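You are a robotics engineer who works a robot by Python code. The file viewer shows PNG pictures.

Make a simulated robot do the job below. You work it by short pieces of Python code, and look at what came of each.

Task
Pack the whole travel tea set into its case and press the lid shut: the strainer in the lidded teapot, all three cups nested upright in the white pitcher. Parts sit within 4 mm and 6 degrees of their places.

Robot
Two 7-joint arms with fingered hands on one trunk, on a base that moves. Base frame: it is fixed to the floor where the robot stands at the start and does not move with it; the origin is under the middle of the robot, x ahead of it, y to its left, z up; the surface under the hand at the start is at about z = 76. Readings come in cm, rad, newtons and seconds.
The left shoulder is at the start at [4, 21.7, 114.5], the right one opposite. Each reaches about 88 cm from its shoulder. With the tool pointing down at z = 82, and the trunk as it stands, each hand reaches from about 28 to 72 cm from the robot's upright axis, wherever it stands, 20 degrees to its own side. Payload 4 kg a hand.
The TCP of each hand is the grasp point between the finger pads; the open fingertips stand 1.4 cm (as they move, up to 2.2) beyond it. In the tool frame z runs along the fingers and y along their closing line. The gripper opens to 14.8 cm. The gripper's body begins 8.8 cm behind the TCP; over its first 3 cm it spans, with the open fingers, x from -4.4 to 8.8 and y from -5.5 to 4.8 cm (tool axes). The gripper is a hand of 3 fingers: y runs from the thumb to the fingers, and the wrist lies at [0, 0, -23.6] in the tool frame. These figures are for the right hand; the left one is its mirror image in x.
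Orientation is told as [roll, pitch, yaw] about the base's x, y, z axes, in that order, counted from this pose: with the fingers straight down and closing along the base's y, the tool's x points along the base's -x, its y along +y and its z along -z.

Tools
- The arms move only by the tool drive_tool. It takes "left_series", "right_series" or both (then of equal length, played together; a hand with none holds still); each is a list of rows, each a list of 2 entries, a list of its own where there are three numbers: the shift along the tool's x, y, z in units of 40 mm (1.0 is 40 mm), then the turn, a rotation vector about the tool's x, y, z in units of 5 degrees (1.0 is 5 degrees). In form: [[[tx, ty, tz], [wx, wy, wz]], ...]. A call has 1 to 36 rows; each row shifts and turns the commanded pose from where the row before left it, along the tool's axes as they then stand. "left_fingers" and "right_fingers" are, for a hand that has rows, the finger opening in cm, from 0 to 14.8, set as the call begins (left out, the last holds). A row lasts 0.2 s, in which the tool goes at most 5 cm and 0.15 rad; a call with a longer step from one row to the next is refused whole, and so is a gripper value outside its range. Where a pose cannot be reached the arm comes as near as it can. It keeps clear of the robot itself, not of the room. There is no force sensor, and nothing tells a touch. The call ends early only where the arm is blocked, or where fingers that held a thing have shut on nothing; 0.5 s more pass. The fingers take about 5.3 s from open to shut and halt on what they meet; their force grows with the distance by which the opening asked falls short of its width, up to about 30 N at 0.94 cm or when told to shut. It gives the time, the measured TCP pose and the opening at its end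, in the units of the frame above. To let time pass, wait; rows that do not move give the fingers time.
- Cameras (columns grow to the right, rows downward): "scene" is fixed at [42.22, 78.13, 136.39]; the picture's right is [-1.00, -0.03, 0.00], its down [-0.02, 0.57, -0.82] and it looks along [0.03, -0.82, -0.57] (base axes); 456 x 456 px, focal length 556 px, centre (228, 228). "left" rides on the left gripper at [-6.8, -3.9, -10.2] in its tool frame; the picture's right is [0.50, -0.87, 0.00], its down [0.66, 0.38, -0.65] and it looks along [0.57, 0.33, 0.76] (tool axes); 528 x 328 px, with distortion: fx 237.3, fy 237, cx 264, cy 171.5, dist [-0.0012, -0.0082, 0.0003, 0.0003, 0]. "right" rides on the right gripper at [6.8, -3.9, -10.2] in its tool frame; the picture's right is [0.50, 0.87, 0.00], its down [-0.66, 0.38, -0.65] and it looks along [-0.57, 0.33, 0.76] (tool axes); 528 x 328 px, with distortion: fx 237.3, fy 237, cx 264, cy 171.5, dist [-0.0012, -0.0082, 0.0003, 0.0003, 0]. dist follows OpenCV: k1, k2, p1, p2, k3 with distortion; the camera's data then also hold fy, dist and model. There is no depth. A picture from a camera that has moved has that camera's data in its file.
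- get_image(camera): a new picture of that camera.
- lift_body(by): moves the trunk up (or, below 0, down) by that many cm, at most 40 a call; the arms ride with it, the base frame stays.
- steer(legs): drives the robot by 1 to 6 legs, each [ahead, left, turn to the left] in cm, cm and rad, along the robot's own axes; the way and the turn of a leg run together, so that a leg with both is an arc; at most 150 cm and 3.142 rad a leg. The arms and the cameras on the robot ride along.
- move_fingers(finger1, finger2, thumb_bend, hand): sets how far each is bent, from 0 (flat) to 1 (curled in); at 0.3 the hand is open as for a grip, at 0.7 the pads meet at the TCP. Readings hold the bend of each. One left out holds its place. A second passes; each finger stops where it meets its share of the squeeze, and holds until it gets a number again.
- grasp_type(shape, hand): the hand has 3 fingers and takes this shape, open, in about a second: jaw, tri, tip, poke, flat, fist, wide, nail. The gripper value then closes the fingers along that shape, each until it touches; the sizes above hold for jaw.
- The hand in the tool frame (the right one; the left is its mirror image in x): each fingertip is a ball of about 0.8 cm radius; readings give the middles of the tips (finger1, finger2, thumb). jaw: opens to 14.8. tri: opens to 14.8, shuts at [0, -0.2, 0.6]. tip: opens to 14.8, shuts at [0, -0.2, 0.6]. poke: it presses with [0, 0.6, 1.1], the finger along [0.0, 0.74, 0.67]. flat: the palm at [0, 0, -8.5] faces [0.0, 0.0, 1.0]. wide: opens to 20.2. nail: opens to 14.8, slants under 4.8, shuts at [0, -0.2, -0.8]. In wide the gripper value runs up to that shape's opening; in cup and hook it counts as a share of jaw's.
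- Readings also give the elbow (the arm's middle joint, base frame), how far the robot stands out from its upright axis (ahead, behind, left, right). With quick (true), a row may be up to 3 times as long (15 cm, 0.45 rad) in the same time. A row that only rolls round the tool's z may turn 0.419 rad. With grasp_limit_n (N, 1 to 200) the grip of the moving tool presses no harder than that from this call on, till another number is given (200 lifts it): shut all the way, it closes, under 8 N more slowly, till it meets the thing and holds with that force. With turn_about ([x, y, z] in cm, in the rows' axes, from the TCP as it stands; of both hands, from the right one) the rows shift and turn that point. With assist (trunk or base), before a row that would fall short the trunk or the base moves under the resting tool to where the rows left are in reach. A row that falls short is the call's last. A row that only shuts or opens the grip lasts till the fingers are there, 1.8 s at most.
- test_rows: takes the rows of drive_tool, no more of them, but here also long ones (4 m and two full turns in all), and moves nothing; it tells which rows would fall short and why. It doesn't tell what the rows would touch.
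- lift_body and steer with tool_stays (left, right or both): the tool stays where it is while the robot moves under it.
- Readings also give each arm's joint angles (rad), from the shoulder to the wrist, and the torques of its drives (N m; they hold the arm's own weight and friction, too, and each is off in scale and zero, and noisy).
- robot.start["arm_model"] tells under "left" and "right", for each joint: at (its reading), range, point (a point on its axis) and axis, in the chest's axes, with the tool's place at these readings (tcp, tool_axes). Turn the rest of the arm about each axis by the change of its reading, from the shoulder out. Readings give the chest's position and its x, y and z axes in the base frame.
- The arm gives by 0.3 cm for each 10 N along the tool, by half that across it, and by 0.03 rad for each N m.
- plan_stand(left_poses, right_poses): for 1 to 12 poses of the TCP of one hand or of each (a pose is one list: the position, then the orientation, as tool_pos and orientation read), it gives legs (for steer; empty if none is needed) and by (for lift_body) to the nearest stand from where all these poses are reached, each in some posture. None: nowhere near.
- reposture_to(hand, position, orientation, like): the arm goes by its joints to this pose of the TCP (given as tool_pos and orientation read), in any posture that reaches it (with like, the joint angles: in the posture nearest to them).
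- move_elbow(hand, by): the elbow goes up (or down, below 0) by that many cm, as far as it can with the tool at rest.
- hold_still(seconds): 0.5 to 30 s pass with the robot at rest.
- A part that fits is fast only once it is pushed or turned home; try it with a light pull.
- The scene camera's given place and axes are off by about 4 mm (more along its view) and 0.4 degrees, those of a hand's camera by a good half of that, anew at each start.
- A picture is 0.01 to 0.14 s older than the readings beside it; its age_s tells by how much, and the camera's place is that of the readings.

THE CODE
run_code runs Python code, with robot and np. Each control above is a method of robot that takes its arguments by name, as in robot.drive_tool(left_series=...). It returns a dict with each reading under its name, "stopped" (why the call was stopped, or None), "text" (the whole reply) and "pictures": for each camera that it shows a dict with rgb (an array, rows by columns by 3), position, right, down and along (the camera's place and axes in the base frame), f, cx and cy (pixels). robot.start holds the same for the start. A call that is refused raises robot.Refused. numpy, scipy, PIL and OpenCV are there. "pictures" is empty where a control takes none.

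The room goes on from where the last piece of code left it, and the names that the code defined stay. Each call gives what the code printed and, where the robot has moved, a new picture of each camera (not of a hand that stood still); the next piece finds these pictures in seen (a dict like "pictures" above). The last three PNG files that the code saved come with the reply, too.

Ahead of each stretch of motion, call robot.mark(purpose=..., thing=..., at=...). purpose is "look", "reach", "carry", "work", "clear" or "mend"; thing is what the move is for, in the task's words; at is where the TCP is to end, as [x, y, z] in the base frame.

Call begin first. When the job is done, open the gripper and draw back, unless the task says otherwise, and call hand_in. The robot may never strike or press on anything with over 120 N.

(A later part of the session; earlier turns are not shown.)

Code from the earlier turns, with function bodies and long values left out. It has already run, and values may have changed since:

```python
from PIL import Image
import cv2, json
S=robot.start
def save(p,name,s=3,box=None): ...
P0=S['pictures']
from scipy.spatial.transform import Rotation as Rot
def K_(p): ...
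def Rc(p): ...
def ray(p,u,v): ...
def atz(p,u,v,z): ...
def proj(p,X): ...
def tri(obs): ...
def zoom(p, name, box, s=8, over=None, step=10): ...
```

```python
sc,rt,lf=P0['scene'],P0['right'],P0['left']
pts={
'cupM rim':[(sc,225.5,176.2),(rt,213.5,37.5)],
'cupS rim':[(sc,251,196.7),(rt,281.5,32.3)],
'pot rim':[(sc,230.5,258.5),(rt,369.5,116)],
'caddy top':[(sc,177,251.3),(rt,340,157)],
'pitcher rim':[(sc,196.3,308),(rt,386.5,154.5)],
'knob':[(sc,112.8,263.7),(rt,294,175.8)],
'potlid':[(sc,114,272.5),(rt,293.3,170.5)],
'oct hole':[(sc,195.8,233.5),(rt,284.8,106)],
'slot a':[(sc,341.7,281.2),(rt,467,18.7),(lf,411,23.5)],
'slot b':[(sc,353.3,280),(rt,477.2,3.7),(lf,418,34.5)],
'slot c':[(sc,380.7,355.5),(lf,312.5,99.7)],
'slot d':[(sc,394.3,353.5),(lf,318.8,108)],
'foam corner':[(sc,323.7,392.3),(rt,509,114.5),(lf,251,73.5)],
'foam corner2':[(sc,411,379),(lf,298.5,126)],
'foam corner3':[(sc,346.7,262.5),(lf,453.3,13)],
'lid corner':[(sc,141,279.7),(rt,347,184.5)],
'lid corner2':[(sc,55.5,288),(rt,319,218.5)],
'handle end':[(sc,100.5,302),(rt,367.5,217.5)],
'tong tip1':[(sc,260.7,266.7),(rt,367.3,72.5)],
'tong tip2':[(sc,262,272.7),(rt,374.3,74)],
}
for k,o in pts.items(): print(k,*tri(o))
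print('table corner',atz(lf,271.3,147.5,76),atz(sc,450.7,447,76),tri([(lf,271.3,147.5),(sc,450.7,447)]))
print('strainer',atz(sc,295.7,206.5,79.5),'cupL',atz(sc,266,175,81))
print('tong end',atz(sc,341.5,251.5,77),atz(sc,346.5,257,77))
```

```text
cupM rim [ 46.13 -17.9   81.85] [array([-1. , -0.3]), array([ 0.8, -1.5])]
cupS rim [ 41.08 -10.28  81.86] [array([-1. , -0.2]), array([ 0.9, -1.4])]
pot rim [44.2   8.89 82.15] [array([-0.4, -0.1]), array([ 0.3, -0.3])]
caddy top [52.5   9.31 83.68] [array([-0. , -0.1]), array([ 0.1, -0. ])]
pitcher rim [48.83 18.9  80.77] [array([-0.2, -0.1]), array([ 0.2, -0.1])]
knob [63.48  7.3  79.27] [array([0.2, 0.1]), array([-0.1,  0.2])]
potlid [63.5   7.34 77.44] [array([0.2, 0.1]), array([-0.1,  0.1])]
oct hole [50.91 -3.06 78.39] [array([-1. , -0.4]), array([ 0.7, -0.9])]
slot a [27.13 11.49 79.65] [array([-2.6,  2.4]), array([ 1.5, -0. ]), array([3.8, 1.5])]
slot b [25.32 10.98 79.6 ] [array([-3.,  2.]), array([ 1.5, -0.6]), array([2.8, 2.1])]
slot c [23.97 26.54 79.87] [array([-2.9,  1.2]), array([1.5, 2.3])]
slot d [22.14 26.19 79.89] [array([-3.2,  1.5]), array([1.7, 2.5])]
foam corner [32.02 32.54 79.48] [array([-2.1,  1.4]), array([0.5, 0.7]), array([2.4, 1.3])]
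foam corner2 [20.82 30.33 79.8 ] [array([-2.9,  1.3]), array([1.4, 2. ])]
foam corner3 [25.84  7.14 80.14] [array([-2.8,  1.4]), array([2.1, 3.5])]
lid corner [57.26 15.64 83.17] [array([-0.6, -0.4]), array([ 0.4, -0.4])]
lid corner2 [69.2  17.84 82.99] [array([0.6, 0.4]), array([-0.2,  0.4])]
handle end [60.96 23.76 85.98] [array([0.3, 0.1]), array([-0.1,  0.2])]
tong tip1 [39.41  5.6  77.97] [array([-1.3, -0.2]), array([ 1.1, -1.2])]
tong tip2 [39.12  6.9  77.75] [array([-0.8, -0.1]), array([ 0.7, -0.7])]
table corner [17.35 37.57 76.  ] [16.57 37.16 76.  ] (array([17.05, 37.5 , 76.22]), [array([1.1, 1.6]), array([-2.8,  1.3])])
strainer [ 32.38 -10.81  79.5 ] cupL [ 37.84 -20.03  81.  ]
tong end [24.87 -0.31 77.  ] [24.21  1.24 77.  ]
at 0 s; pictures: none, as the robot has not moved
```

```python
R0=np.diag([-1.,1,-1])
def Rtool(o): return Rot.from_euler('xyz',o).as_matrix()@R0
def pose(r,h): return np.array(r[h+'_tool_pos'],float),Rtool(r[h+'_orientation'])
def tips(r,h):
    p,R=pose(r,h); return p+np.array(r[h+'_fingertips'])@R.T
def circ(c,r,n=72):
    a=np.linspace(0,2*np.pi,n,endpoint=False); return np.stack([c[0]+r*np.cos(a),c[1]+r*np.sin(a),np.full(n,c[2])],1)
def ball(p,c,r,n=40):
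    d=c-p['position'];d/=np.linalg.norm(d);a=np.cross(d,[0,0,1.]);a/=np.linalg.norm(a);b=np.cross(d,a)
    t=np.linspace(0,2*np.pi,n,endpoint=False); return c+r*(np.outer(np.cos(t),a)+np.outer(np.sin(t),b))
ov=[ball(sc,t,0.8) for h in('left','right') for t in tips(S,h)]
zoom(sc,'a.png',(180,10,305,80),11,ov)
zoom(sc,'b.png',(230,130,420,255),7,ov)
for h in('left','right'):
    p,R=pose(S,h); c=P0[h]
    print(h,R.T@(c['position']-p),Rc(c)@R, S[h+'_tool_pos'],S[h+'_orientation'])
    print(proj(sc,tips(S,h)))
zoom(lf,'c.png',(0,0,528,328),3,[ball(lf,t,0.8) for t in tips(S,'left')],step=50)
print('tube',atz(sc,88,168.5,90),atz(sc,99,243,76),tri([(sc,88,168.5),(rt,245.3,220)]))
help(robot.test_rows)
```

```text
left [ -6.84  -3.87 -10.21] [[ 0.5  -0.87  0.  ]
 [ 0.65  0.38 -0.66]
 [ 0.57  0.33  0.75]] [34.69, 29.16, 104.22] [-0.002, 0.0, 0.001]
[[247.41 239.44]
 [390.62 241.73]
 [308.65 178.91]]
right [  6.83  -3.81 -10.33] [[ 0.5   0.87 -0.  ]
 [-0.66  0.38 -0.65]
 [-0.57  0.32  0.76]] [43.67, -11.79, 107.59] [0.002, 0.001, 0.0]
[[282.83  68.75]
 [192.18  68.21]
 [238.52  44.46]]
tube [69.11 -5.32 90.  ] [68.49 -2.72 76.  ] (array([67.83, -1.67, 91.9 ]), [array([0.8, 0.7]), array([-0.5,  0.9])])
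Help on function call in module __main__:

call(**given)
at 0 s; pictures: a.png, b.png, c.png
```

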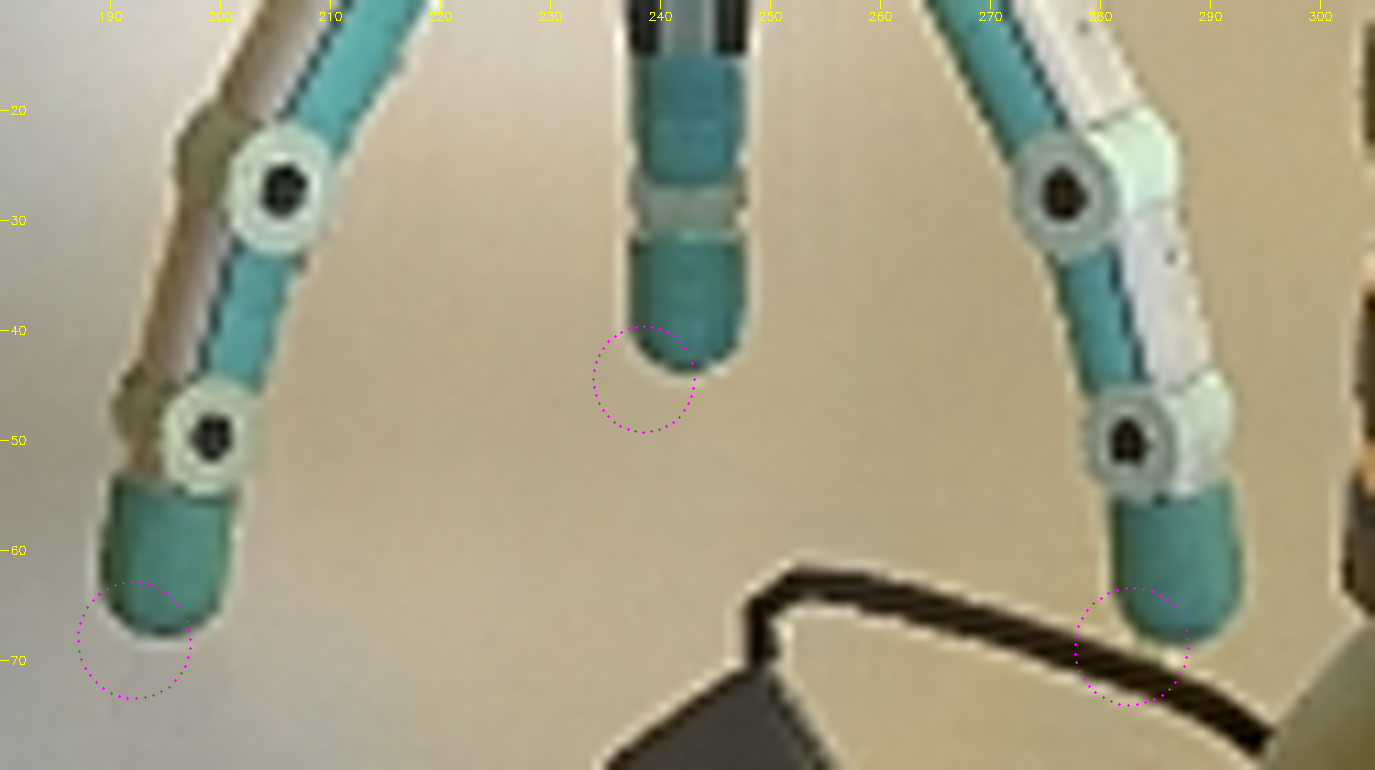

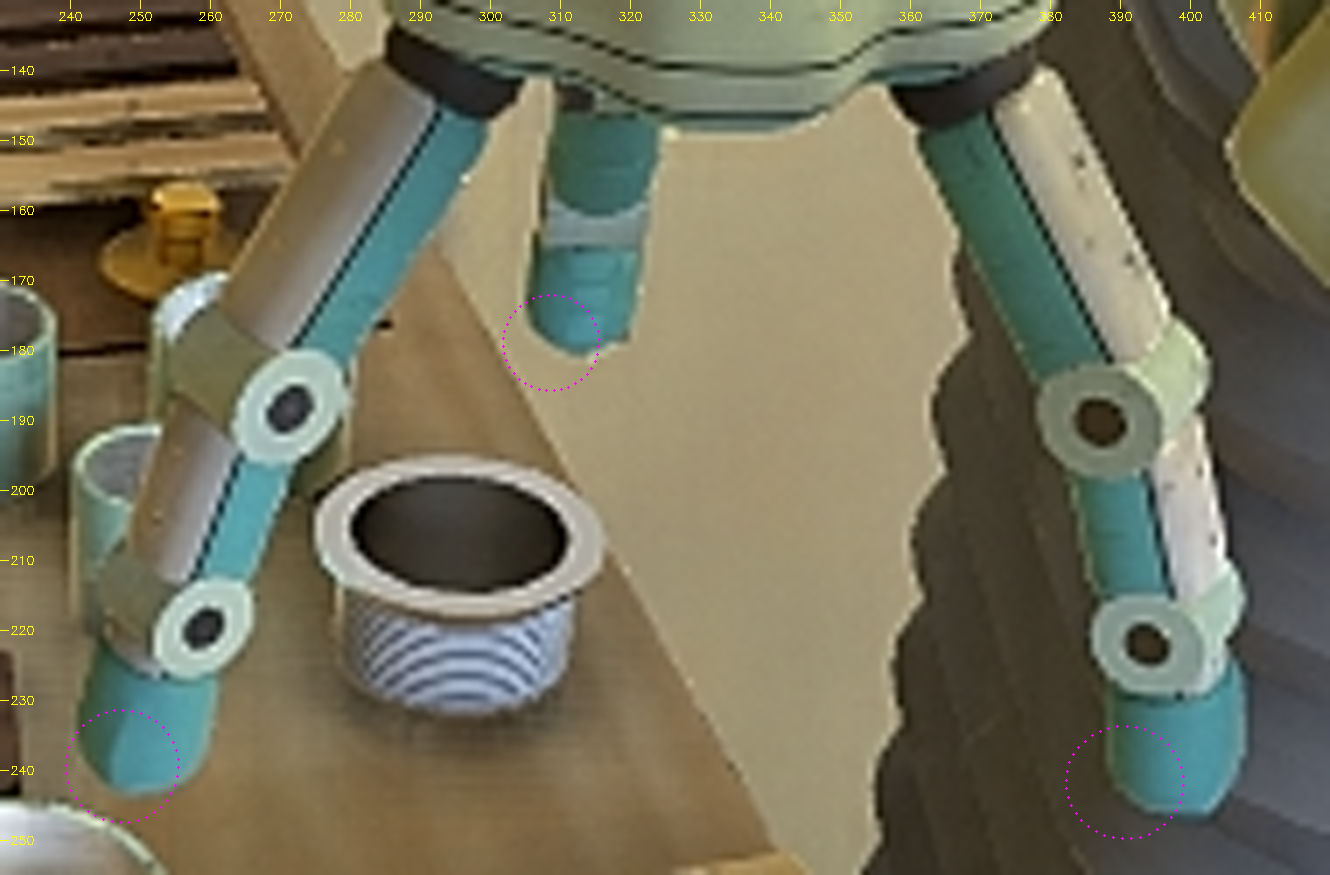

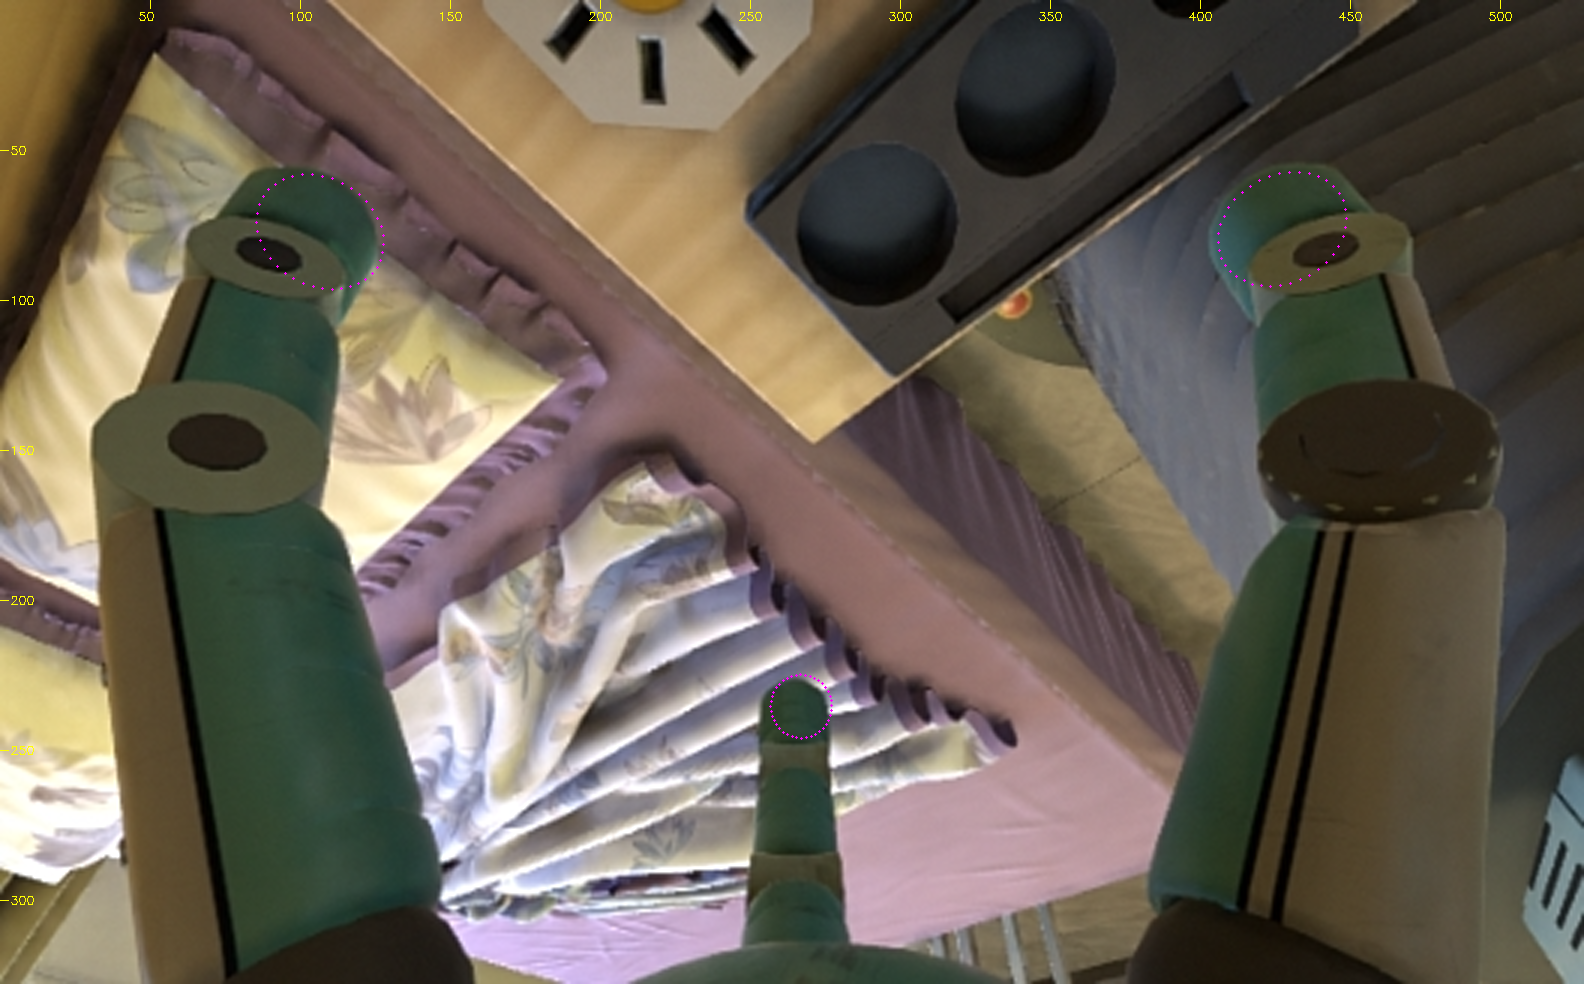

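```python
from scipy.ndimage import map_coordinates, gaussian_filter
PICS={}   # name -> (cam, pic)
def addpic(n,cam,p): PICS[n]=(cam,p)
addpic('s0','scene',sc);addpic('r0','right',rt);addpic('l0','left',lf)
PAR={'cam_scene':np.zeros(6),'cam_left':np.zeros(6),'cam_right':np.zeros(6),'tipdz':np.zeros(1)}
PRI={'cam_scene':(np.zeros(6),np.array([.4,.4,.8,.007,.007,.007])),'cam_left':(np.zeros(6),np.array([.2,.2,.3,.004,.004,.004])),'cam_right':(np.zeros(6),np.array([.2,.2,.3,.004,.004,.004])),'tipdz':(np.zeros(1),np.array([.12]))}
def cor(p,d):
    q=dict(p);R=Rc(p);U,_,Vt=np.linalg.svd(R);R=U@Vt
    q['position']=np.array(p['position'])+R.T@d[:3]
    R2=cv2.Rodrigues(np.array(d[3:],float))[0]@R;q['right'],q['down'],q['along']=R2;return q
def C(n,P=None):
    P=P or PAR;cam,p=PICS[n];d=P['cam_'+cam]
    if 'pic_'+n in P: d=d+P['pic_'+n]
    return cor(p,d)
OBS={}  # key -> (picname, [param keys], fn(cam,P)->resid)
def obs_pt(n,k,u,v,s=0.5): OBS[(n,k)]=(n,[k],lambda c,P:(proj(c,P[k][:3])[0]-[u,v])/s)
def obs_fix(n,k,X,u,v,s=0.8): OBS[(n,k)]=(n,['tipdz'],lambda c,P:(proj(c,X+[0,0,P['tipdz'][0]])[0]-[u,v])/s)
def solve(free=None,verbose=True):
    for n,(cam,p) in PICS.items():
        if cam!='scene' and 'pic_'+n not in PAR:
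            PAR['pic_'+n]=np.zeros(6);PRI['pic_'+n]=(np.zeros(6),np.array([.04]*3+[.0015]*3))
    dep={ok:set(o[1])|{'cam_'+PICS[o[0]][0],'pic_'+o[0]} for ok,o in OBS.items()}
    used=set().union(*dep.values())
    keys=[k for k in PAR if k in used and (free is None or k in free)]
    ob=[ok for ok in OBS if dep[ok]&set(keys)]
    idx={};i=0
    for k in keys: idx[k]=slice(i,i+len(PAR[k]));i+=len(PAR[k])
    N=i
    for it in range(8):
        H=np.zeros((N,N));g=np.zeros(N);cc={}
        for ok in ob:
            n,_,f=OBS[ok]
            if n not in cc: cc[n]=C(n)
            r=f(cc[n],PAR);cols=[];J=[]
            for k in dep[ok]:
                if k not in idx: continue
                for j in range(len(PAR[k])):
                    old=PAR[k][j];PAR[k][j]=old+1e-5
                    if k[:4] in('cam_','pic_'):
                        if (n,j) not in cc: cc[(n,j)]=C(n)
                        c=cc[(n,j)]
                    else: c=cc[n]
                    J.append((f(c,PAR)-r)/1e-5);PAR[k][j]=old;cols.append(idx[k].start+j)
            J=np.array(J).T;w=1/(1+(r/2.5)**2)
            H[np.ix_(cols,cols)]+=J.T@(J*w[:,None]);g[cols]+=J.T@(w*r)
        for k in keys:
            if k in PRI:
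                m,s=PRI[k];ii=np.arange(N)[idx[k]];H[ii,ii]+=1/s**2;g[ii]+=(PAR[k]-m)/s**2
        H+=1e-3*np.eye(N);dx=-np.linalg.solve(H,g)
        for k in keys: PAR[k]=PAR[k]+dx[idx[k]]
        if abs(dx).max()<2e-3: break
    global SD
    sd=np.sqrt(np.diag(np.linalg.inv(H)));SD={k:sd[idx[k]] for k in keys}
    if verbose:
        bad={ok:round(float(np.sqrt(np.mean(OBS[ok][2](C(OBS[ok][0]),PAR)**2))),1) for ok in ob}
        print('poor:',{k:v for k,v in bad.items() if v>1.3})
def show(*ks):
    for k in ks:
        v=PAR[k].copy();s=SD.get(k,v*0).copy()
        if k[:4] in('cam_','pic_'): v[3:]*=57.3;s[3:]*=57.3
        print(k,v,'+-',s)
nm={id(sc):'s0',id(rt):'r0',id(lf):'l0'}
pts['table corner']=[(lf,271.3,147.5),(sc,450.7,447)]
for k,o in pts.items():
    PAR[k]=tri(o)[0]
    for p,u,v in o: obs_pt(nm[id(p)],k,u,v,0.6)
for i,(X,uv) in enumerate(zip(np.r_[tips(S,'left'),tips(S,'right')],[(250.5,235.3),(397.7,238.4),(313,173.9),(287,63.4),(194.9,62.5),(242.5,39.2)])):
    obs_fix('s0','tip%d'%i,X,*uv)
solve();show(*[k for k in PAR])
```

```text
poor: {}
cam_scene [0.01 0.18 0.96 0.22 0.34 0.09] +- [0.18 0.18 0.27 0.15 0.16 0.18]
cam_left [ 0.15  0.01 -0.07 -0.02 -0.1  -0.08] +- [0.16 0.16 0.19 0.19 0.2  0.17]
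cam_right [ 0.03  0.05  0.18  0.01  0.03 -0.14] +- [0.18 0.16 0.17 0.19 0.17 0.17]
tipdz [0.03] +- [0.11]
cupM rim [ 46.62 -17.84  81.  ] +- [0.14 0.25 0.27]
cupS rim [ 41.48 -10.07  81.18] +- [0.13 0.22 0.24]
pot rim [44.56  9.24 81.78] +- [0.12 0.19 0.2 ]
caddy top [52.86  9.66 83.29] +- [0.13 0.19 0.2 ]
pitcher rim [49.16 19.21 80.51] +- [0.13 0.19 0.21]
knob [63.85  7.58 78.85] +- [0.17 0.21 0.24]
potlid [63.87  7.61 77.02] +- [0.18 0.22 0.25]
oct hole [51.34 -2.79 77.82] +- [0.15 0.22 0.24]
slot a [27.4  11.54 79.57] +- [0.12 0.18 0.21]
slot b [25.62 11.   79.57] +- [0.13 0.18 0.21]
slot c [24.18 26.37 79.61] +- [0.14 0.18 0.24]
slot d [22.37 26.03 79.67] +- [0.15 0.19 0.24]
foam corner [32.25 32.5  79.45] +- [0.12 0.17 0.21]
foam corner2 [21.08 30.16 79.64] +- [0.15 0.19 0.24]
foam corner3 [25.99  6.73 79.54] +- [0.16 0.27 0.31]
lid corner [57.54 15.95 82.82] +- [0.15 0.2  0.21]
lid corner2 [69.48 18.1  82.67] +- [0.19 0.21 0.23]
handle end [61.21 24.03 85.73] +- [0.15 0.19 0.21]
tong tip1 [39.79  5.9  77.58] +- [0.13 0.2  0.23]
tong tip2 [39.48  7.2  77.38] +- [0.13 0.2  0.23]
table corner [17.37 37.3  76.16] +- [0.18 0.2  0.27]
pic_r0 [ 0.    0.    0.    0.    0.   -0.02] +- [0.04 0.04 0.04 0.08 0.08 0.08]
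pic_l0 [ 0.01  0.   -0.   -0.   -0.01 -0.01] +- [0.04 0.04 0.04 0.08 0.08 0.08]
at 0 s; pictures: none, as the robot has not moved
```

```python
def samp(img,uv):
    sh=uv.shape[:-1];q=uv.reshape(-1,2)
    return np.stack([map_coordinates(img[...,c],[q[:,1]-.5,q[:,0]-.5],order=3,mode='nearest') for c in range(3)],-1).reshape(*sh,3)
_im={}
def fimg(n):
    if n not in _im: _im[n]=gaussian_filter(PICS[n][1]['rgb'].astype(float),(0.6,0.6,0))
    return _im[n]
def find(n,uv,nr,mode,w,thr):
    img=fimg(n);t=np.arange(-w,w+.01,0.1);tg=np.stack([-nr[:,1],nr[:,0]],1)
    pr=sum(samp(img,uv[:,None]+t[None,:,None]*nr[:,None]+o*tg[:,None]) for o in(-.7,0,.7))/3
    if mode=='ridge': s=pr@[.3,.6,.1];s=s-s.min(1,keepdims=True)
    elif mode=='green': s=pr@[-.3,1,0];s=s-s.min(1,keepdims=True)
    elif mode=='edge': s=np.linalg.norm(np.gradient(pr,0.1,axis=1),axis=2)
    elif mode=='up': s=np.gradient(pr,0.1,axis=1)@[.5,1,.2]
    elif mode=='down': s=-np.gradient(pr,0.1,axis=1)@[.5,1,.2]
    i=s.argmax(1);ok=(i>1)&(i<len(t)-2)&(s.max(1)>thr)
    q=uv+t[i][:,None]*nr;H,W=img.shape[:2]
    ok&=(q[:,0]>1.5)&(q[:,0]<W-1.5)&(q[:,1]>1.5)&(q[:,1]<H-1.5)
    return q,ok
def cgeo(c,v,a):
    X=lambda r,a:np.stack([v[0]+r*np.cos(a),v[1]+r*np.sin(a),np.full(len(a),v[2])],1)
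    uv=proj(c,X(v[3],a));tg=proj(c,X(v[3],a+.01))-uv;tg/=np.linalg.norm(tg,axis=1)[:,None]
    nr=np.stack([tg[:,1],-tg[:,0]],1);o=proj(c,X(v[3]+.1,a))-uv;nr*=np.sign((nr*o).sum(1))[:,None];return uv,nr
EP={}
def obs_circ(n,k,mode='edge',w=2.5,arcs=((0,360),),thr=3,get=None,keys=None,s=0.6,mask=None,stepd=10):
    get=get or (lambda P:P[k]);keys=keys or [k]
    a=np.radians(np.concatenate([np.arange(x,y,stepd) for x,y in arcs]))
    uv,nr=cgeo(C(n),get(PAR),a);q,ok=find(n,uv,nr,mode,w,thr)
    if mask: ok&=mask(q[:,0],q[:,1])
    a,q,nr=a[ok],q[ok],nr[ok];EP[(n,k)]=q
    if len(a)<3: print('few',n,k);OBS.pop((n,k),None);return
    ca,sa=np.cos(a),np.sin(a)
    def f(c,P):
        v=get(P);return ((proj(c,np.stack([v[0]+v[3]*ca,v[1]+v[3]*sa,v[2]+0*ca],1))-q)*nr).sum(1)/s
    OBS[(n,k)]=(n,keys,f)
def obs_line(n,k,get,keys,mode='edge',w=2,rng=(0.05,0.95),m=14,thr=3,s=0.6,mask=None):
    t=np.linspace(*rng,m)[:,None];A,B=get(PAR);c=C(n)
    uv=proj(c,A+t*(B-A));tg=proj(c,A+(t+.01)*(B-A))-uv;tg/=np.linalg.norm(tg,axis=1)[:,None];nr=np.stack([tg[:,1],-tg[:,0]],1)
    q,ok=find(n,uv,nr,mode,w,thr)
    if mask: ok&=mask(q[:,0],q[:,1])
    t,q,nr=t[ok],q[ok],nr[ok];EP[(n,k)]=q
    if len(t)<2: print('few',n,k);OBS.pop((n,k),None);return
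    def f(c,P):
        A,B=get(P);return ((proj(c,A+t*(B-A))-q)*nr).sum(1)/s
    OBS[(n,k)]=(n,keys,f)
def view(n,name,box,s=8,over=(),ep=True,step=10):
    zoom(C(n),name,box,s,over,step)
    if ep:
        im=np.array(Image.open(name))
        for (m,k),q in EP.items():
            if m==n and (m,k) in OBS:
                for u,v in q: cv2.circle(im,(int(round((u-box[0])*s)),int(round((v-box[1])*s))),2,(0,255,0),-1)
        Image.fromarray(im).save(name)
def drop(k):
    for ok in [o for o in OBS if o[1]==k]: OBS.pop(ok)
for k,k0,r in[('cupM','cupM rim',2.35),('cupS','cupS rim',1.95),('pot','pot rim',3.7),('caddy','caddy top',2.15),('pitcher','pitcher rim',3.15),('plid','potlid',3.7)]:
    PAR[k]=np.r_[PAR[k0],r];drop(k0)
s0=C('s0');PAR['foamz']=np.array([79.55])
for k,uv,r in[('pkL',(346,361.5),3.95),('pkM',(325.5,316.2),3.4),('pkS',(310.2,282.3),2.3)]:
    PAR[k]=np.r_[atz(s0,*uv,79.55)[:2],r]
pk=lambda k:(lambda P:np.r_[P[k][:2],P['foamz'],P[k][2]])
PAR['str']=np.r_[atz(s0,295.7,206.2,79.5),3.85]
for it in range(2):
    w=2.5 if it==0 else 1.6
    obs_circ('r0','cupM','green',w);obs_circ('r0','cupS','green',w)
    obs_circ('s0','cupM','ridge',w*.8);obs_circ('s0','cupS','ridge',w*.8,arcs=((-90,70),))
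    for n in('s0','r0'):
        obs_circ(n,'pot','ridge',w,arcs=((150,420),));obs_circ(n,'pitcher','ridge',w,arcs=((150,410),))
    obs_circ('s0','caddy','edge',w);obs_circ('r0','caddy','edge',w)
    obs_circ('s0','plid','edge',w,arcs=((150,400),));obs_circ('r0','plid','edge',w)
    obs_circ('s0','str','down',w);obs_circ('r0','str','down',w*2)
    for k in('pkL','pkM','pkS'):
        obs_circ('s0',k,'edge',w,get=pk(k),keys=[k,'foamz'])
        obs_circ('l0',k,'up',w,get=pk(k),keys=[k,'foamz'])
        obs_circ('r0',k,'up',w,get=pk(k),keys=[k,'foamz'],mask=lambda u,v:(u>465)|(v<51)|((u>448)&(v<60)))
    solve()
CK=['cupM','cupS','pot','caddy','pitcher','plid','str']
show('cam_scene','cam_left','cam_right',*CK,'pkL','pkM','pkS','foamz','table corner')
ov=[circ(PAR[k],PAR[k][3]) for k in CK]+[circ(pk(k)(PAR),PAR[k][2]) for k in('pkL','pkM','pkS')]
view('s0','a.png',(80,160,400,400),4,ov);view('r0','b.png',(180,0,528,200),4,ov);view('l0','c.png',(240,0,480,160),4,ov)
```

```text
few r0 str
poor: {}
few r0 str
poor: {}
cam_scene [0.08 0.17 0.94 0.22 0.4  0.13] +- [0.15 0.15 0.24 0.11 0.13 0.13]
cam_left [ 0.17  0.04 -0.07 -0.02 -0.06 -0.08] +- [0.15 0.14 0.13 0.19 0.18 0.15]
cam_right [ 0.13 -0.11  0.13  0.12  0.09 -0.31] +- [0.17 0.14 0.14 0.16 0.14 0.13]
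cupM [ 46.58 -17.72  81.01   2.32] +- [0.1  0.22 0.2  0.02]
cupS [41.38 -9.94 81.27  1.95] +- [0.09 0.19 0.18 0.02]
pot [44.58  9.36 81.74  3.6 ] +- [0.08 0.15 0.16 0.02]
caddy [52.92  9.67 83.34  2.11] +- [0.09 0.15 0.16 0.02]
pitcher [49.15 19.25 80.58  3.12] +- [0.09 0.14 0.17 0.02]
plid [63.88  7.7  77.13  3.68] +- [0.13 0.17 0.19 0.02]
str [33.27 -9.77 79.51  3.86] +- [ 2.7  26.47 17.05  1.17]
pkL [28.87 27.61  3.84] +- [0.09 0.14 0.02]
pkM [30.71 19.23  3.36] +- [0.08 0.14 0.02]
pkS [32.3  11.93  2.26] +- [0.08 0.15 0.02]
foamz [79.66] +- [0.17]
table corner [17.38 37.31 76.23] +- [0.15 0.18 0.24]
at 0 s; pictures: a.png, b.png, c.png
```

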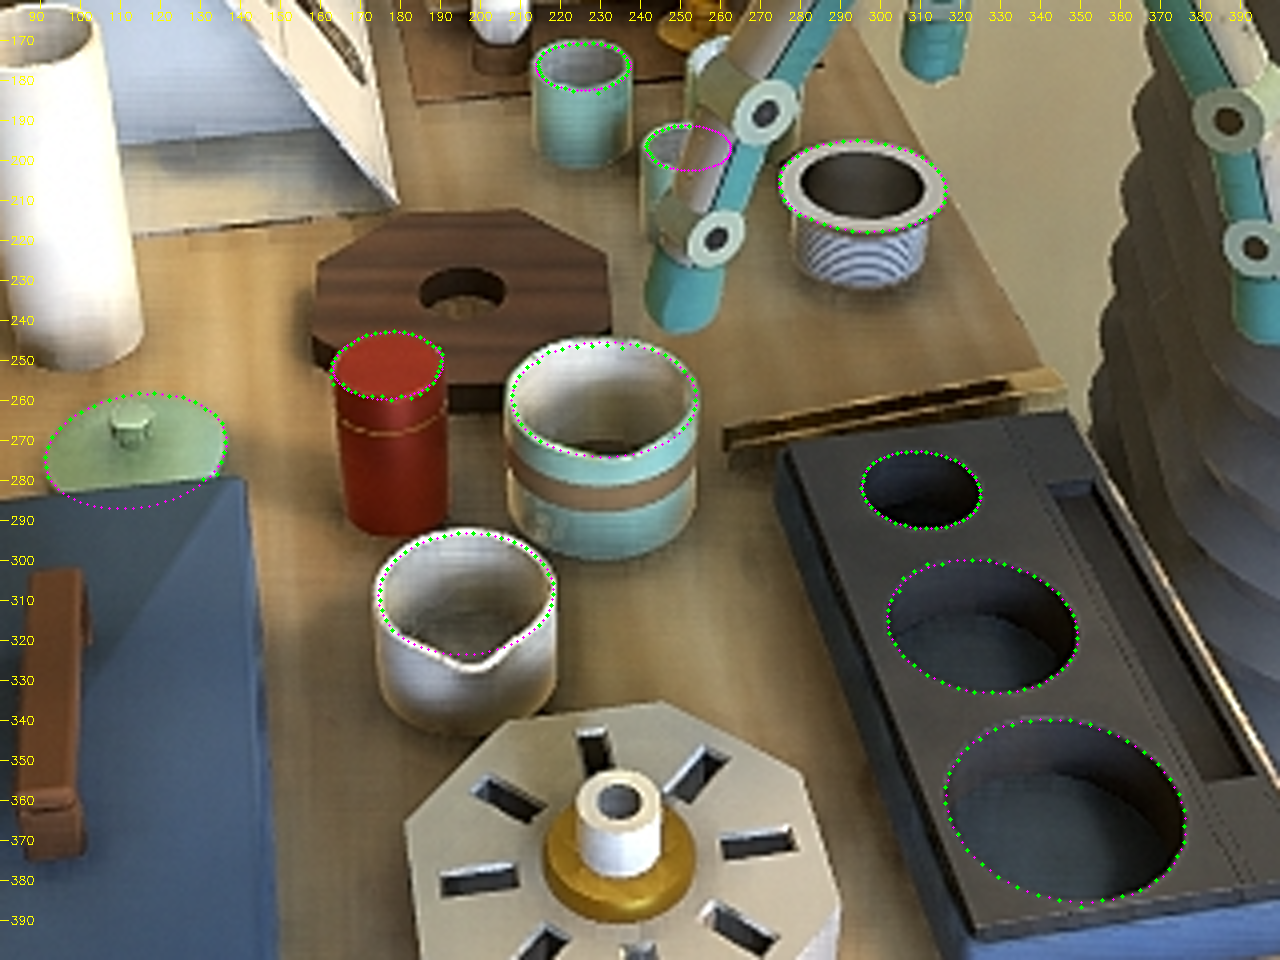

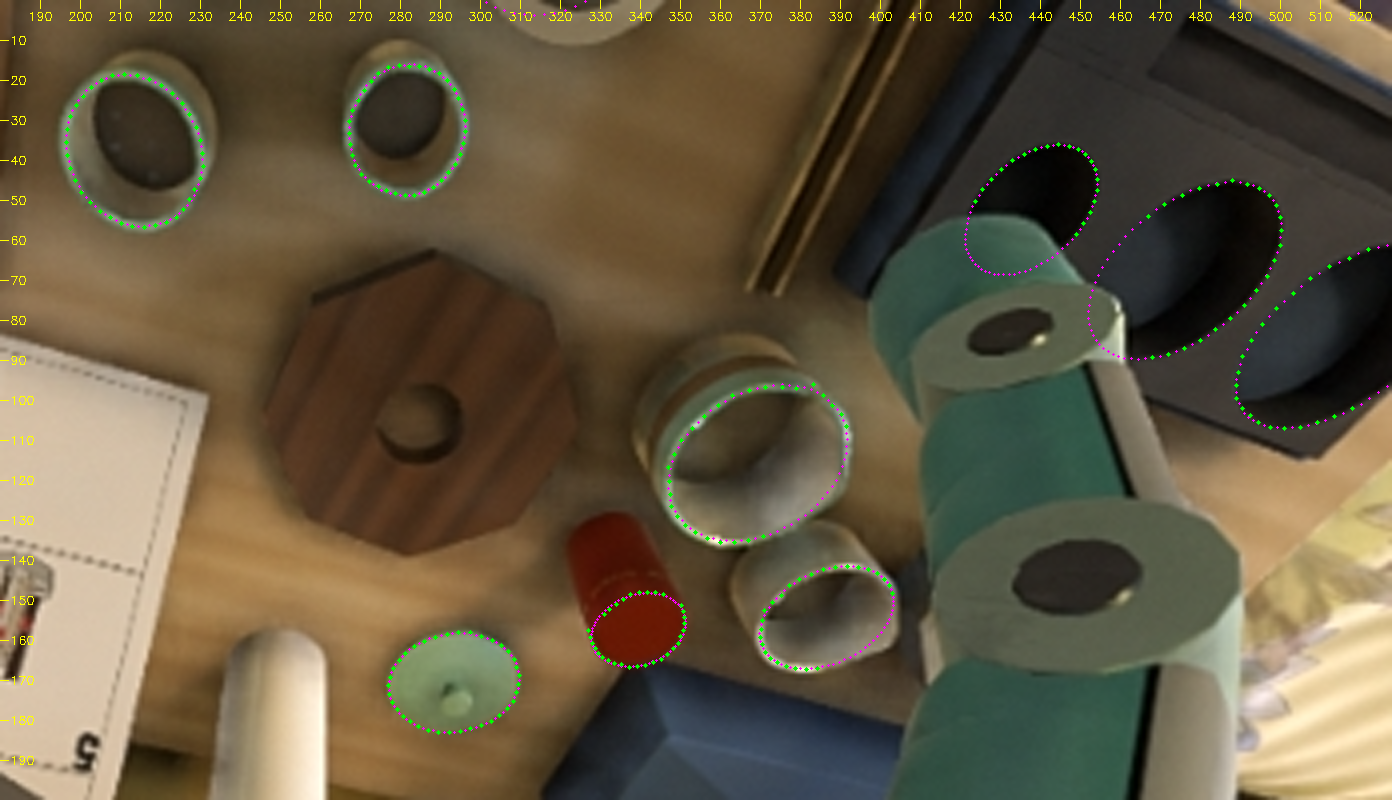

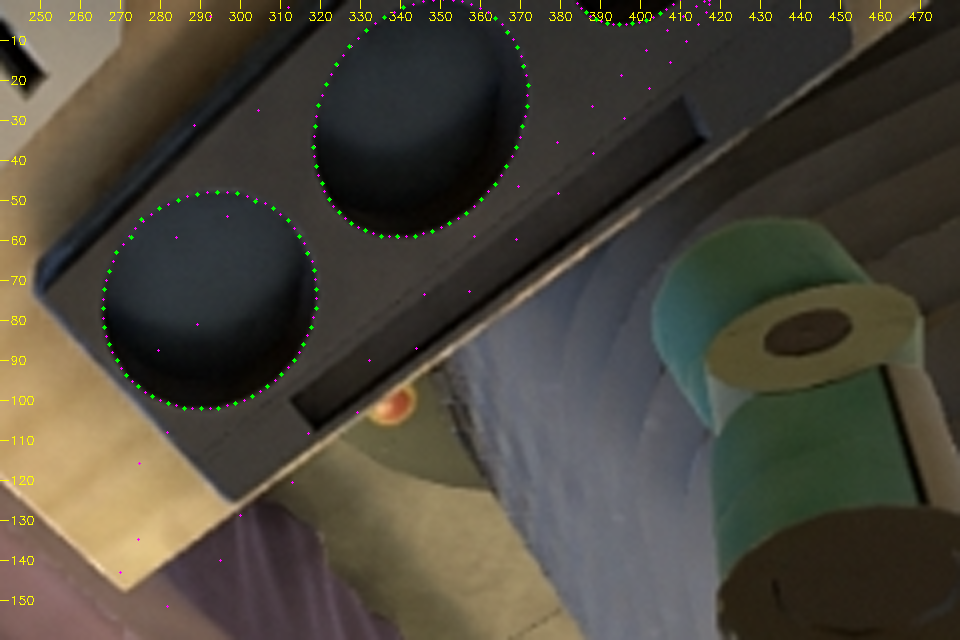

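```python
PAR['str']=np.r_[atz(C('s0'),295.7,206.2,80.2),3.8]
for w in(6,2):
    obs_circ('r0','str','down',w,arcs=((-10,80),));solve(['str'])
show('str')
# case model: cx,cy,theta,halfW,halfL ; slot: offset u,v,halfW,halfL
PAR['case']=np.array([29.1,19.65,np.radians(12.2),5.7,11.95]);PAR['slot']=np.array([-4.3,0,0.93,7.6])
def rect(cx,cy,th,a,b,z,du=0,dv=0):
    e1=np.array([np.cos(th),np.sin(th),0]);e2=np.array([-np.sin(th),np.cos(th),0]);c=np.array([cx,cy,z])+du*e1+dv*e2
    return np.array([c+i*a*e1+j*b*e2 for i,j in((-1,-1),(1,-1),(1,1),(-1,1))])
foam=lambda P:rect(*P['case'],P['foamz'][0])
slot=lambda P:rect(*P['case'][:3],*P['slot'][2:],P['foamz'][0],*P['slot'][:2])
side=lambda g,i:(lambda P:(lambda r:(r[i],r[(i+1)%4]))(g(P)))
def poly(r,n=40): return np.concatenate([np.linspace(r[i],r[(i+1)%len(r)],n) for i in range(len(r))])
for w in(2.5,1.5):
    for i in range(4):
        for n in('s0','l0'): obs_line(n,'slot%d'%i,side(slot,i),['case','slot','foamz'],w=w,m=12 if i%2 else 4,rng=(.05,.95) if i%2 else(.25,.75))
    for i in(0,1,2): obs_line('s0','foam%d'%i,side(foam,i),['case','foamz'],w=w*.8)
    solve()
show('case','slot','foamz');print(np.degrees(PAR['case'][2]),slot(PAR).mean(0))
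s0=C('s0')
for z in(77,77.2,77.4): print(z,[atz(s0,*uv,z)[:2] for uv in((260.7,266.7),(262,272.7),(341.7,251.5),(346.7,257))])
view('s0','a.png',(250,240,430,420),7,[poly(foam(PAR)),poly(slot(PAR))])
def Ryaw(d): return Rtool([0,0,np.radians(d)])
def torows(p,R,seq):
    rows=[]
    for q,Q in seq:
        rows.append([(R.T@(q-p)/4).tolist(),(np.degrees(Rot.from_matrix(R.T@Q).as_rotvec())/5).tolist()]);p,R=q,Q
    return rows
CUR={h:pose(S,h) for h in('left','right')}
def test(h,wps):
    r=robot.test_rows(**{h+'_series':torows(*CUR[h],[(np.array(w[:3],float),Ryaw(w[3])) for w in wps])});print(h,r['text'])
test('left',[(32,4,85,20),(32,4,78,20),(32,4,86,20),(25,18.8,86,102),(25,18.8,81,102)])
test('left',[(33,-9,90,0),(33,-9,81,0),(38,-20,82,0),(46.6,-17.7,82,0),(41,-10,82,0),(64,7.7,80,0),(61,28,86,0)])
test('right',[(33,-9,81,0),(33,-9,92,0),(30.7,19.2,92,40),(30.7,19.2,83,40),(28.9,27.6,92,40),(28.9,27.6,83,40)])
```

```text
poor: {}
poor: {}
str [33.4  -8.31 80.45  3.78] +- [0.02 0.04 0.04 0.02]
poor: {}
poor: {}
case [ 71.31  28.83   0.21 -37.34  12.  ] +- [17.25  3.78  0.   17.65  0.06]
slot [-47.49   0.11   0.93   7.58] +- [17.65  0.07  0.01  0.04]
foamz [79.66] +- [0.16]
12.290091917658613 [24.88 18.84 79.66]
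77 [array([39.76,  5.18]), array([39.55,  6.73]), array([25.73,  0.49]), array([25.08,  2.  ])]
77.2 [array([39.76,  5.42]), array([39.56,  6.97]), array([25.79,  0.75]), array([25.14,  2.26])]
77.4 [array([39.77,  5.67]), array([39.57,  7.21]), array([25.85,  1.02]), array([25.19,  2.52])]
left left hand would fall short: row 4, 5 (row 4: joint 4 at its end (1 is at the shoulder); short by 8.0 cm and 0.698 rad; the last pose is in reach with the trunk moved by 10.0 cm; with assist the robot looks for a place from which the rows are in reach)
left fingertips at the last pose, as now bent (base frame): [[19.4, 24.9, 80.5], [22.3, 11.0, 80.5], [32.9, 20.4, 80.5]]
left left hand would fall short: row 1, 2, 3, 4, 5, 6, 7 (row 1: the arm would meet the other arm; short by 3.2 cm and 0.0 rad; another posture of the arm reaches the last pose; with assist the robot looks for a place from which the rows are in reach)
left fingertips at the last pose, as now bent (base frame): [[68.0, 32.0, 85.5], [53.8, 32.0, 85.5], [60.9, 19.7, 85.5]]
right right hand would fall short: row 4, 5, 6 (row 4: the arm would meet the other arm; short by 4.7 cm and 0.0 rad; no clear posture reaches the last pose from here; it does with the base 0.0 cm ahead and 10.0 to the left; it does with the tool turned by [0.262, -0.017, 0.0] rad about the base axes; with assist the robot looks for a place from which the rows are in reach)
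right fingertips at the last pose, as now bent (base frame): [[20.8, 26.2, 82.4], [31.7, 35.3, 82.4], [34.1, 21.3, 82.4]]
at 0 s; pictures: scene, a.png
```

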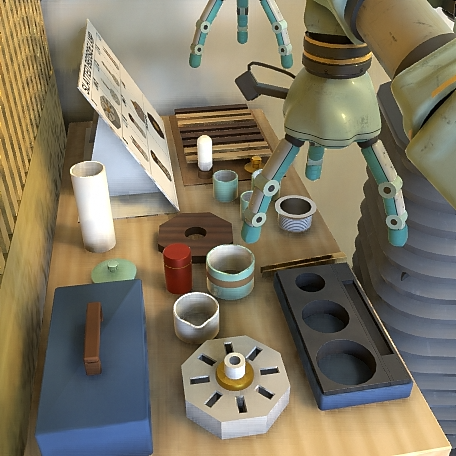

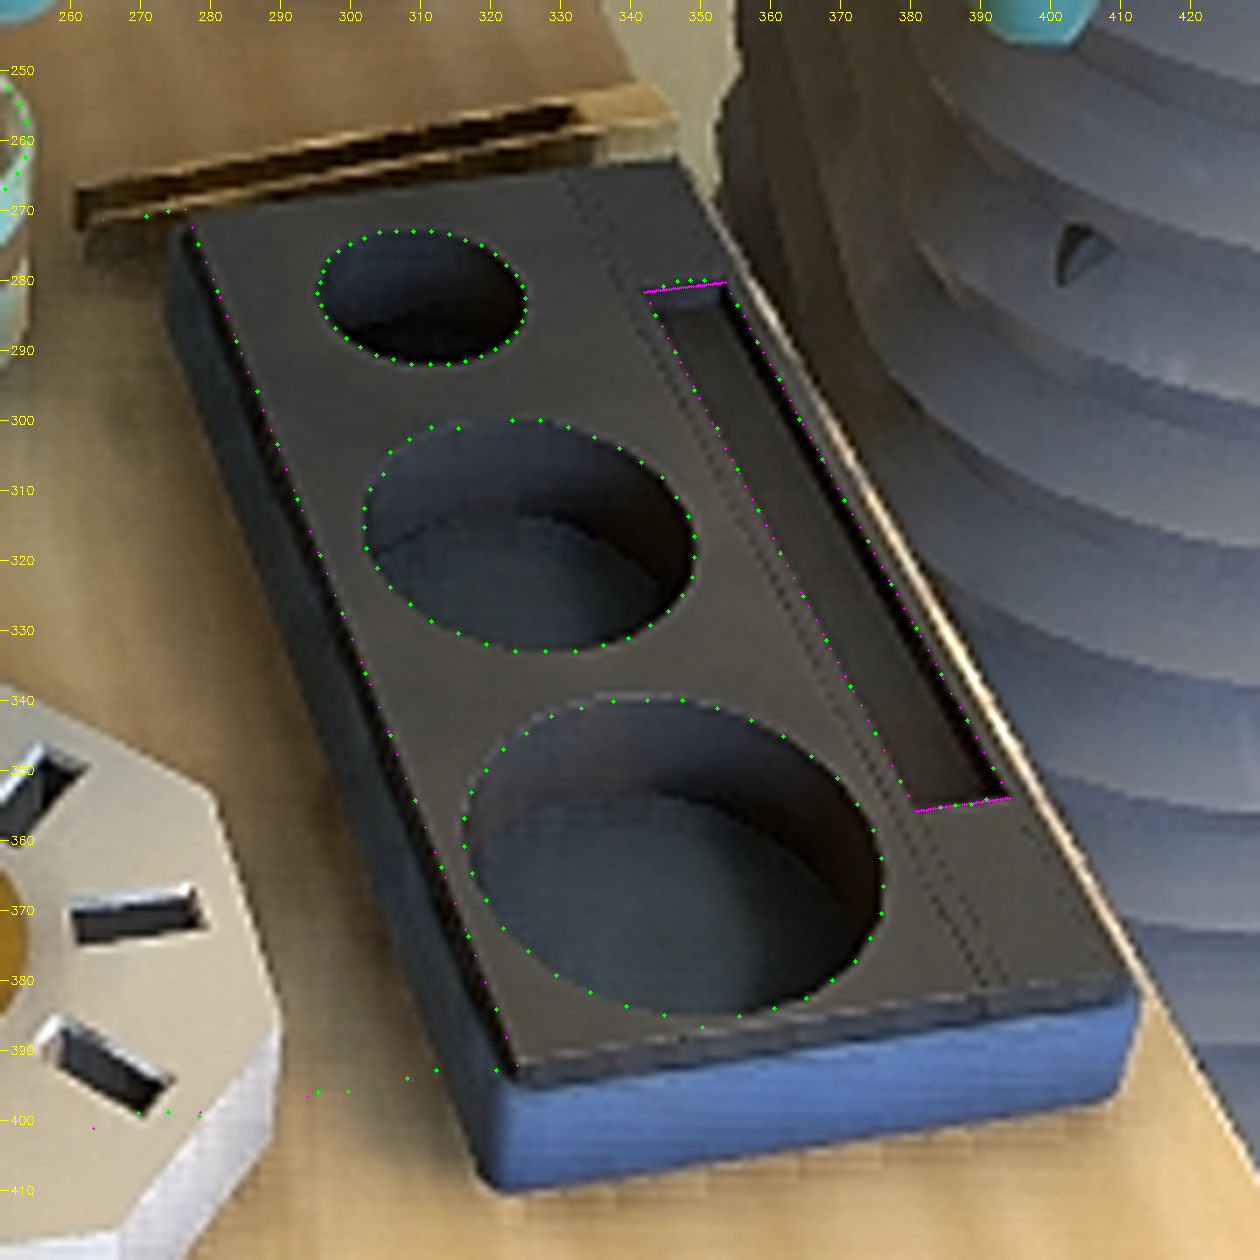

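```python
PAR['case']=np.array([29.1,19.65,np.radians(12.2),5.7,11.95]);PAR['slot']=np.array([-4.3,0,0.93,7.6])
def obs_fn(n,k,get,keys,u,v,s=0.6): OBS[(n,k)]=(n,keys,lambda c,P:(proj(c,get(P))[0]-[u,v])/s)
obs_fn('s0','fc0',lambda P:foam(P)[0],['case','foamz'],346.7,262.5);obs_fn('s0','fc3',lambda P:foam(P)[3],['case','foamz'],411,379)
for w in(2,1.5):
    for i in(0,1,2): obs_line('s0','foam%d'%i,side(foam,i),['case','foamz'],w=w*.8)
    solve()
show('case','slot')
def ps(l,r):
    f=lambda L:[[*map(float,w[:3]),0.,0.,float(np.radians(w[3]))] for w in L]
    kw={}
    if l: kw['left_poses']=f(l)
    if r: kw['right_poses']=f(r)
    print(robot.plan_stand(**kw)['text'])
RP=[(49.2,19.3,81,5),(30.7,19.2,90,72),(28.9,27.6,82,72),(28.9,27.6,90,72),(33.4,-8.3,81,30),(38.3,-19.5,82,12),(63.9,7.7,80,20),(32,4,78,18),(24.9,18.8,81,102),(32.3,11.9,84,72)]
LP=[(61.2,28,86,102),(61.2,28,97,102),(29.1,19.6,97,102),(29.1,19.6,89,102)]
ps(LP,RP);ps(None,RP);ps(LP,None)
AM=S['arm_model']
def fk(h,q):
    m=AM[h];T=np.eye(4);ptsj=[]
    for i in range(7):
        a=np.array(m['axis'][i]);p=np.array(m['point'][i]);ptsj.append(T[:3,:3]@p+T[:3,3])
        R=cv2.Rodrigues(a/np.linalg.norm(a)*(q[i]-m['at'][i]))[0];M=np.eye(4);M[:3,:3]=R;M[:3,3]=p-R@p;T=T@M
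    return T[:3,:3]@m['tcp']+T[:3,3],T[:3,:3]@np.array(m['tool_axes']).T,np.array(ptsj)
for j4 in(0.035,.2,.4,.6,.8,2.4,2.513):
    q=np.array(AM['right']['at']);q[3]=j4;J=fk('right',q)[2];print(j4,np.linalg.norm(J[5]-J[1]))
s0=C('s0');print('handle',[atz(s0,*uv,85.8) for uv in((87.3,303),(100.5,302),(98.7,357),(84,358))])
l0=C('l0');print('base',[atz(l0,*uv,z) for uv,z in(((350,92),20),((385,160),20),((350,92),30),((385,160),30))])
```

```text
poor: {}
poor: {}
case [29.21 19.71  0.21  5.75 11.96] +- [0.09 0.14 0.   0.04 0.05]
slot [-4.4   0.07  0.93  7.59] +- [0.04 0.04 0.01 0.04]
legs: None
by: None
legs: [[0.0, 0.0, 0.524]]
by: 10.0
legs: [[7.5, 0.0, 0.0], [0.0, 0.0, -0.262]]
by: -30.0
0.035 64.39153025433755
0.2 64.5810525356955
0.4 64.23264480118259
0.6 63.25440392191168
0.8 61.656671448902394
2.4 30.031498019121955
2.513 26.914472250474912
handle [array([62.89, 24.38, 85.8 ]), array([61.2 , 24.12, 85.8 ]), array([59.27, 33.48, 85.8 ]), array([60.96, 33.7 , 85.8 ])]
base [array([-9.95, 13.87, 20.  ]), array([-53.73,   8.93,  20.  ]), array([-4.51, 15.07, 30.  ]), array([-43.66,  10.65,  30.  ])]
at 0 s; pictures: scene
```

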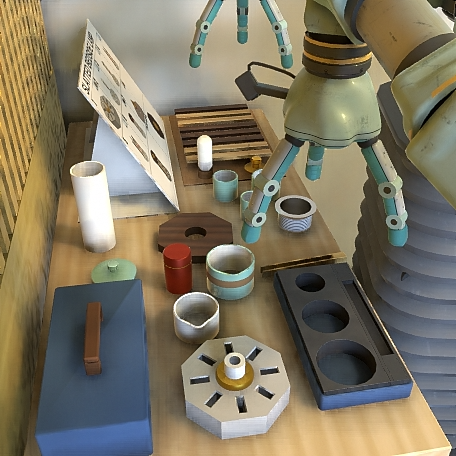

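```python
def vtest(hd,dz,L,Rr,dx=0):
    Rz=Rot.from_euler('z',-hd,degrees=True).as_matrix()
    n=max(len(L),len(Rr));L=L+[L[-1]]*(n-len(L));Rr=Rr+[Rr[-1]]*(n-len(Rr))
    f=lambda W:[(Rz@np.array(w[:3],float)-[dx,0,dz],Ryaw(w[3]-hd)) for w in W]
    r=robot.test_rows(left_series=torows(*CUR['left'],f(L)),right_series=torows(*CUR['right'],f(Rr)))
    print(hd,dz,[l for l in r['text'].split('\n') if 'fingertips' not in l])
park=[(19,53,104,12)]
A=[(45,0,100,12),(49.2,19.3,90,5),(49.2,19.3,80.5,5),(49.2,19.3,89,5),(30.7,19.2,88,72),(30.7,19.2,81,72),(44.6,9.4,81.5,15),(28.9,27.6,90,72),(28.9,27.6,82,72),(28.9,27.6,90,72)]
B=[(40,-5,100,12),(33.4,-8.3,88,30),(33.4,-8.3,81,30),(33.4,-8.3,88,30),(28.9,27.6,89,72),(28.9,27.6,84,72),(63.9,7.7,88,20),(63.9,7.7,79,20),(63.9,7.7,88,20),(28.9,27.6,89,72),(38.3,-19.5,89,12),(38.3,-19.5,82,12),(30.7,19.2,88,72)]
D=[(40,-5,100,12),(32,4,86,18),(32,4,78,18),(32,4,84,18),(24.9,18.8,85,102),(24.9,18.8,81,102),(32.3,11.9,90,72),(52.9,9.7,84,30)]
E=[(50,30,100,60),(61.1,28.9,92,102),(61.1,28.9,86,102),(61.1,28.9,97,102),(29.2,19.7,98,102),(29.2,19.7,89,102)]
for hd in(12,15):
    for W in(A,B,D): vtest(hd,0,park,W)
    vtest(hd,0,E,[(42,-15,100,12)])
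```

```text
12 0 ['every row is in reach']
12 0 ['every row is in reach']
12 0 ['every row is in reach']
12 0 ['every row is in reach']
15 0 ['every row is in reach']
15 0 ['right hand would fall short: row 4 (row 4: joint 4 at its end (1 is at the shoulder); short by 1.2 cm and 0.0 rad; another posture of the arm reaches the last pose; with assist the robot looks for a place from which the rows are in reach)']
15 0 ['every row is in reach']
15 0 ['every row is in reach']
at 0 s; pictures: scene
```

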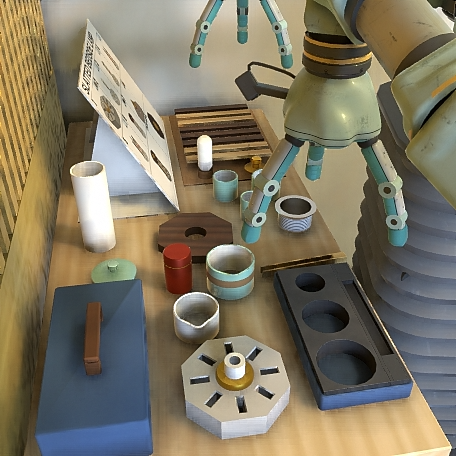

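```python
robot.mark(purpose='reach',thing='white pitcher',at=[45.2,-2.5,107.6])
r=robot.steer(legs=[[0,0,0.21]]);print(r['text']);LAST=r
```

```text
clock: 1.3
left_tool_pos: [27.7, 35.71, 104.24]
left_orientation: [-0.002, 0.002, 0.215]
left_grip_width: 14.8
left_shape: jaw
left_bend: [0.3, 0.3, 0.3]
left_fingertips: [[-7.1, 4.09, 0.53], [7.12, 3.96, 0.57], [0.06, -8.3, 0.6]]
left_joint angles: [1.696, 1.089, -1.199, 2.258, -2.143, 2.435, -1.267]
left_joint torques: [8.13, -0.93, 4.7, -2.61, -0.08, -0.1, -0.1]
left_elbow: [11.23, 56.24, 118.16]
right_tool_pos: [45.38, -2.35, 107.59]
right_orientation: [0.0, 0.002, 0.211]
right_grip_width: 14.79
right_shape: jaw
right_bend: [0.3, 0.3, 0.3]
right_fingertips: [[7.15, 4.17, 0.58], [-7.06, 4.12, 0.66], [0.0, -8.24, 0.57]]
right_joint angles: [1.862, 0.538, -1.412, 1.861, -2.035, 2.236, 2.154]
right_joint torques: [13.02, -0.82, 9.99, -0.92, -0.15, -0.01, -0.04]
right_elbow: [42.48, -29.55, 124.64]
trunk travel left (down, up): [-31.6, 19.0]
robot x, y, heading: [-0.39, -0.45, 0.214]
stands out: [52.0, 27.6, 59.8, 44.3]
chest position: [0.48, 0.14, 114.51]
chest axes: [[0.9773, 0.212, -0.0042], [-0.212, 0.9773, 0.0001], [0.0042, 0.0008, 1.0]]
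at 1 s; pictures: scene, right, left
```

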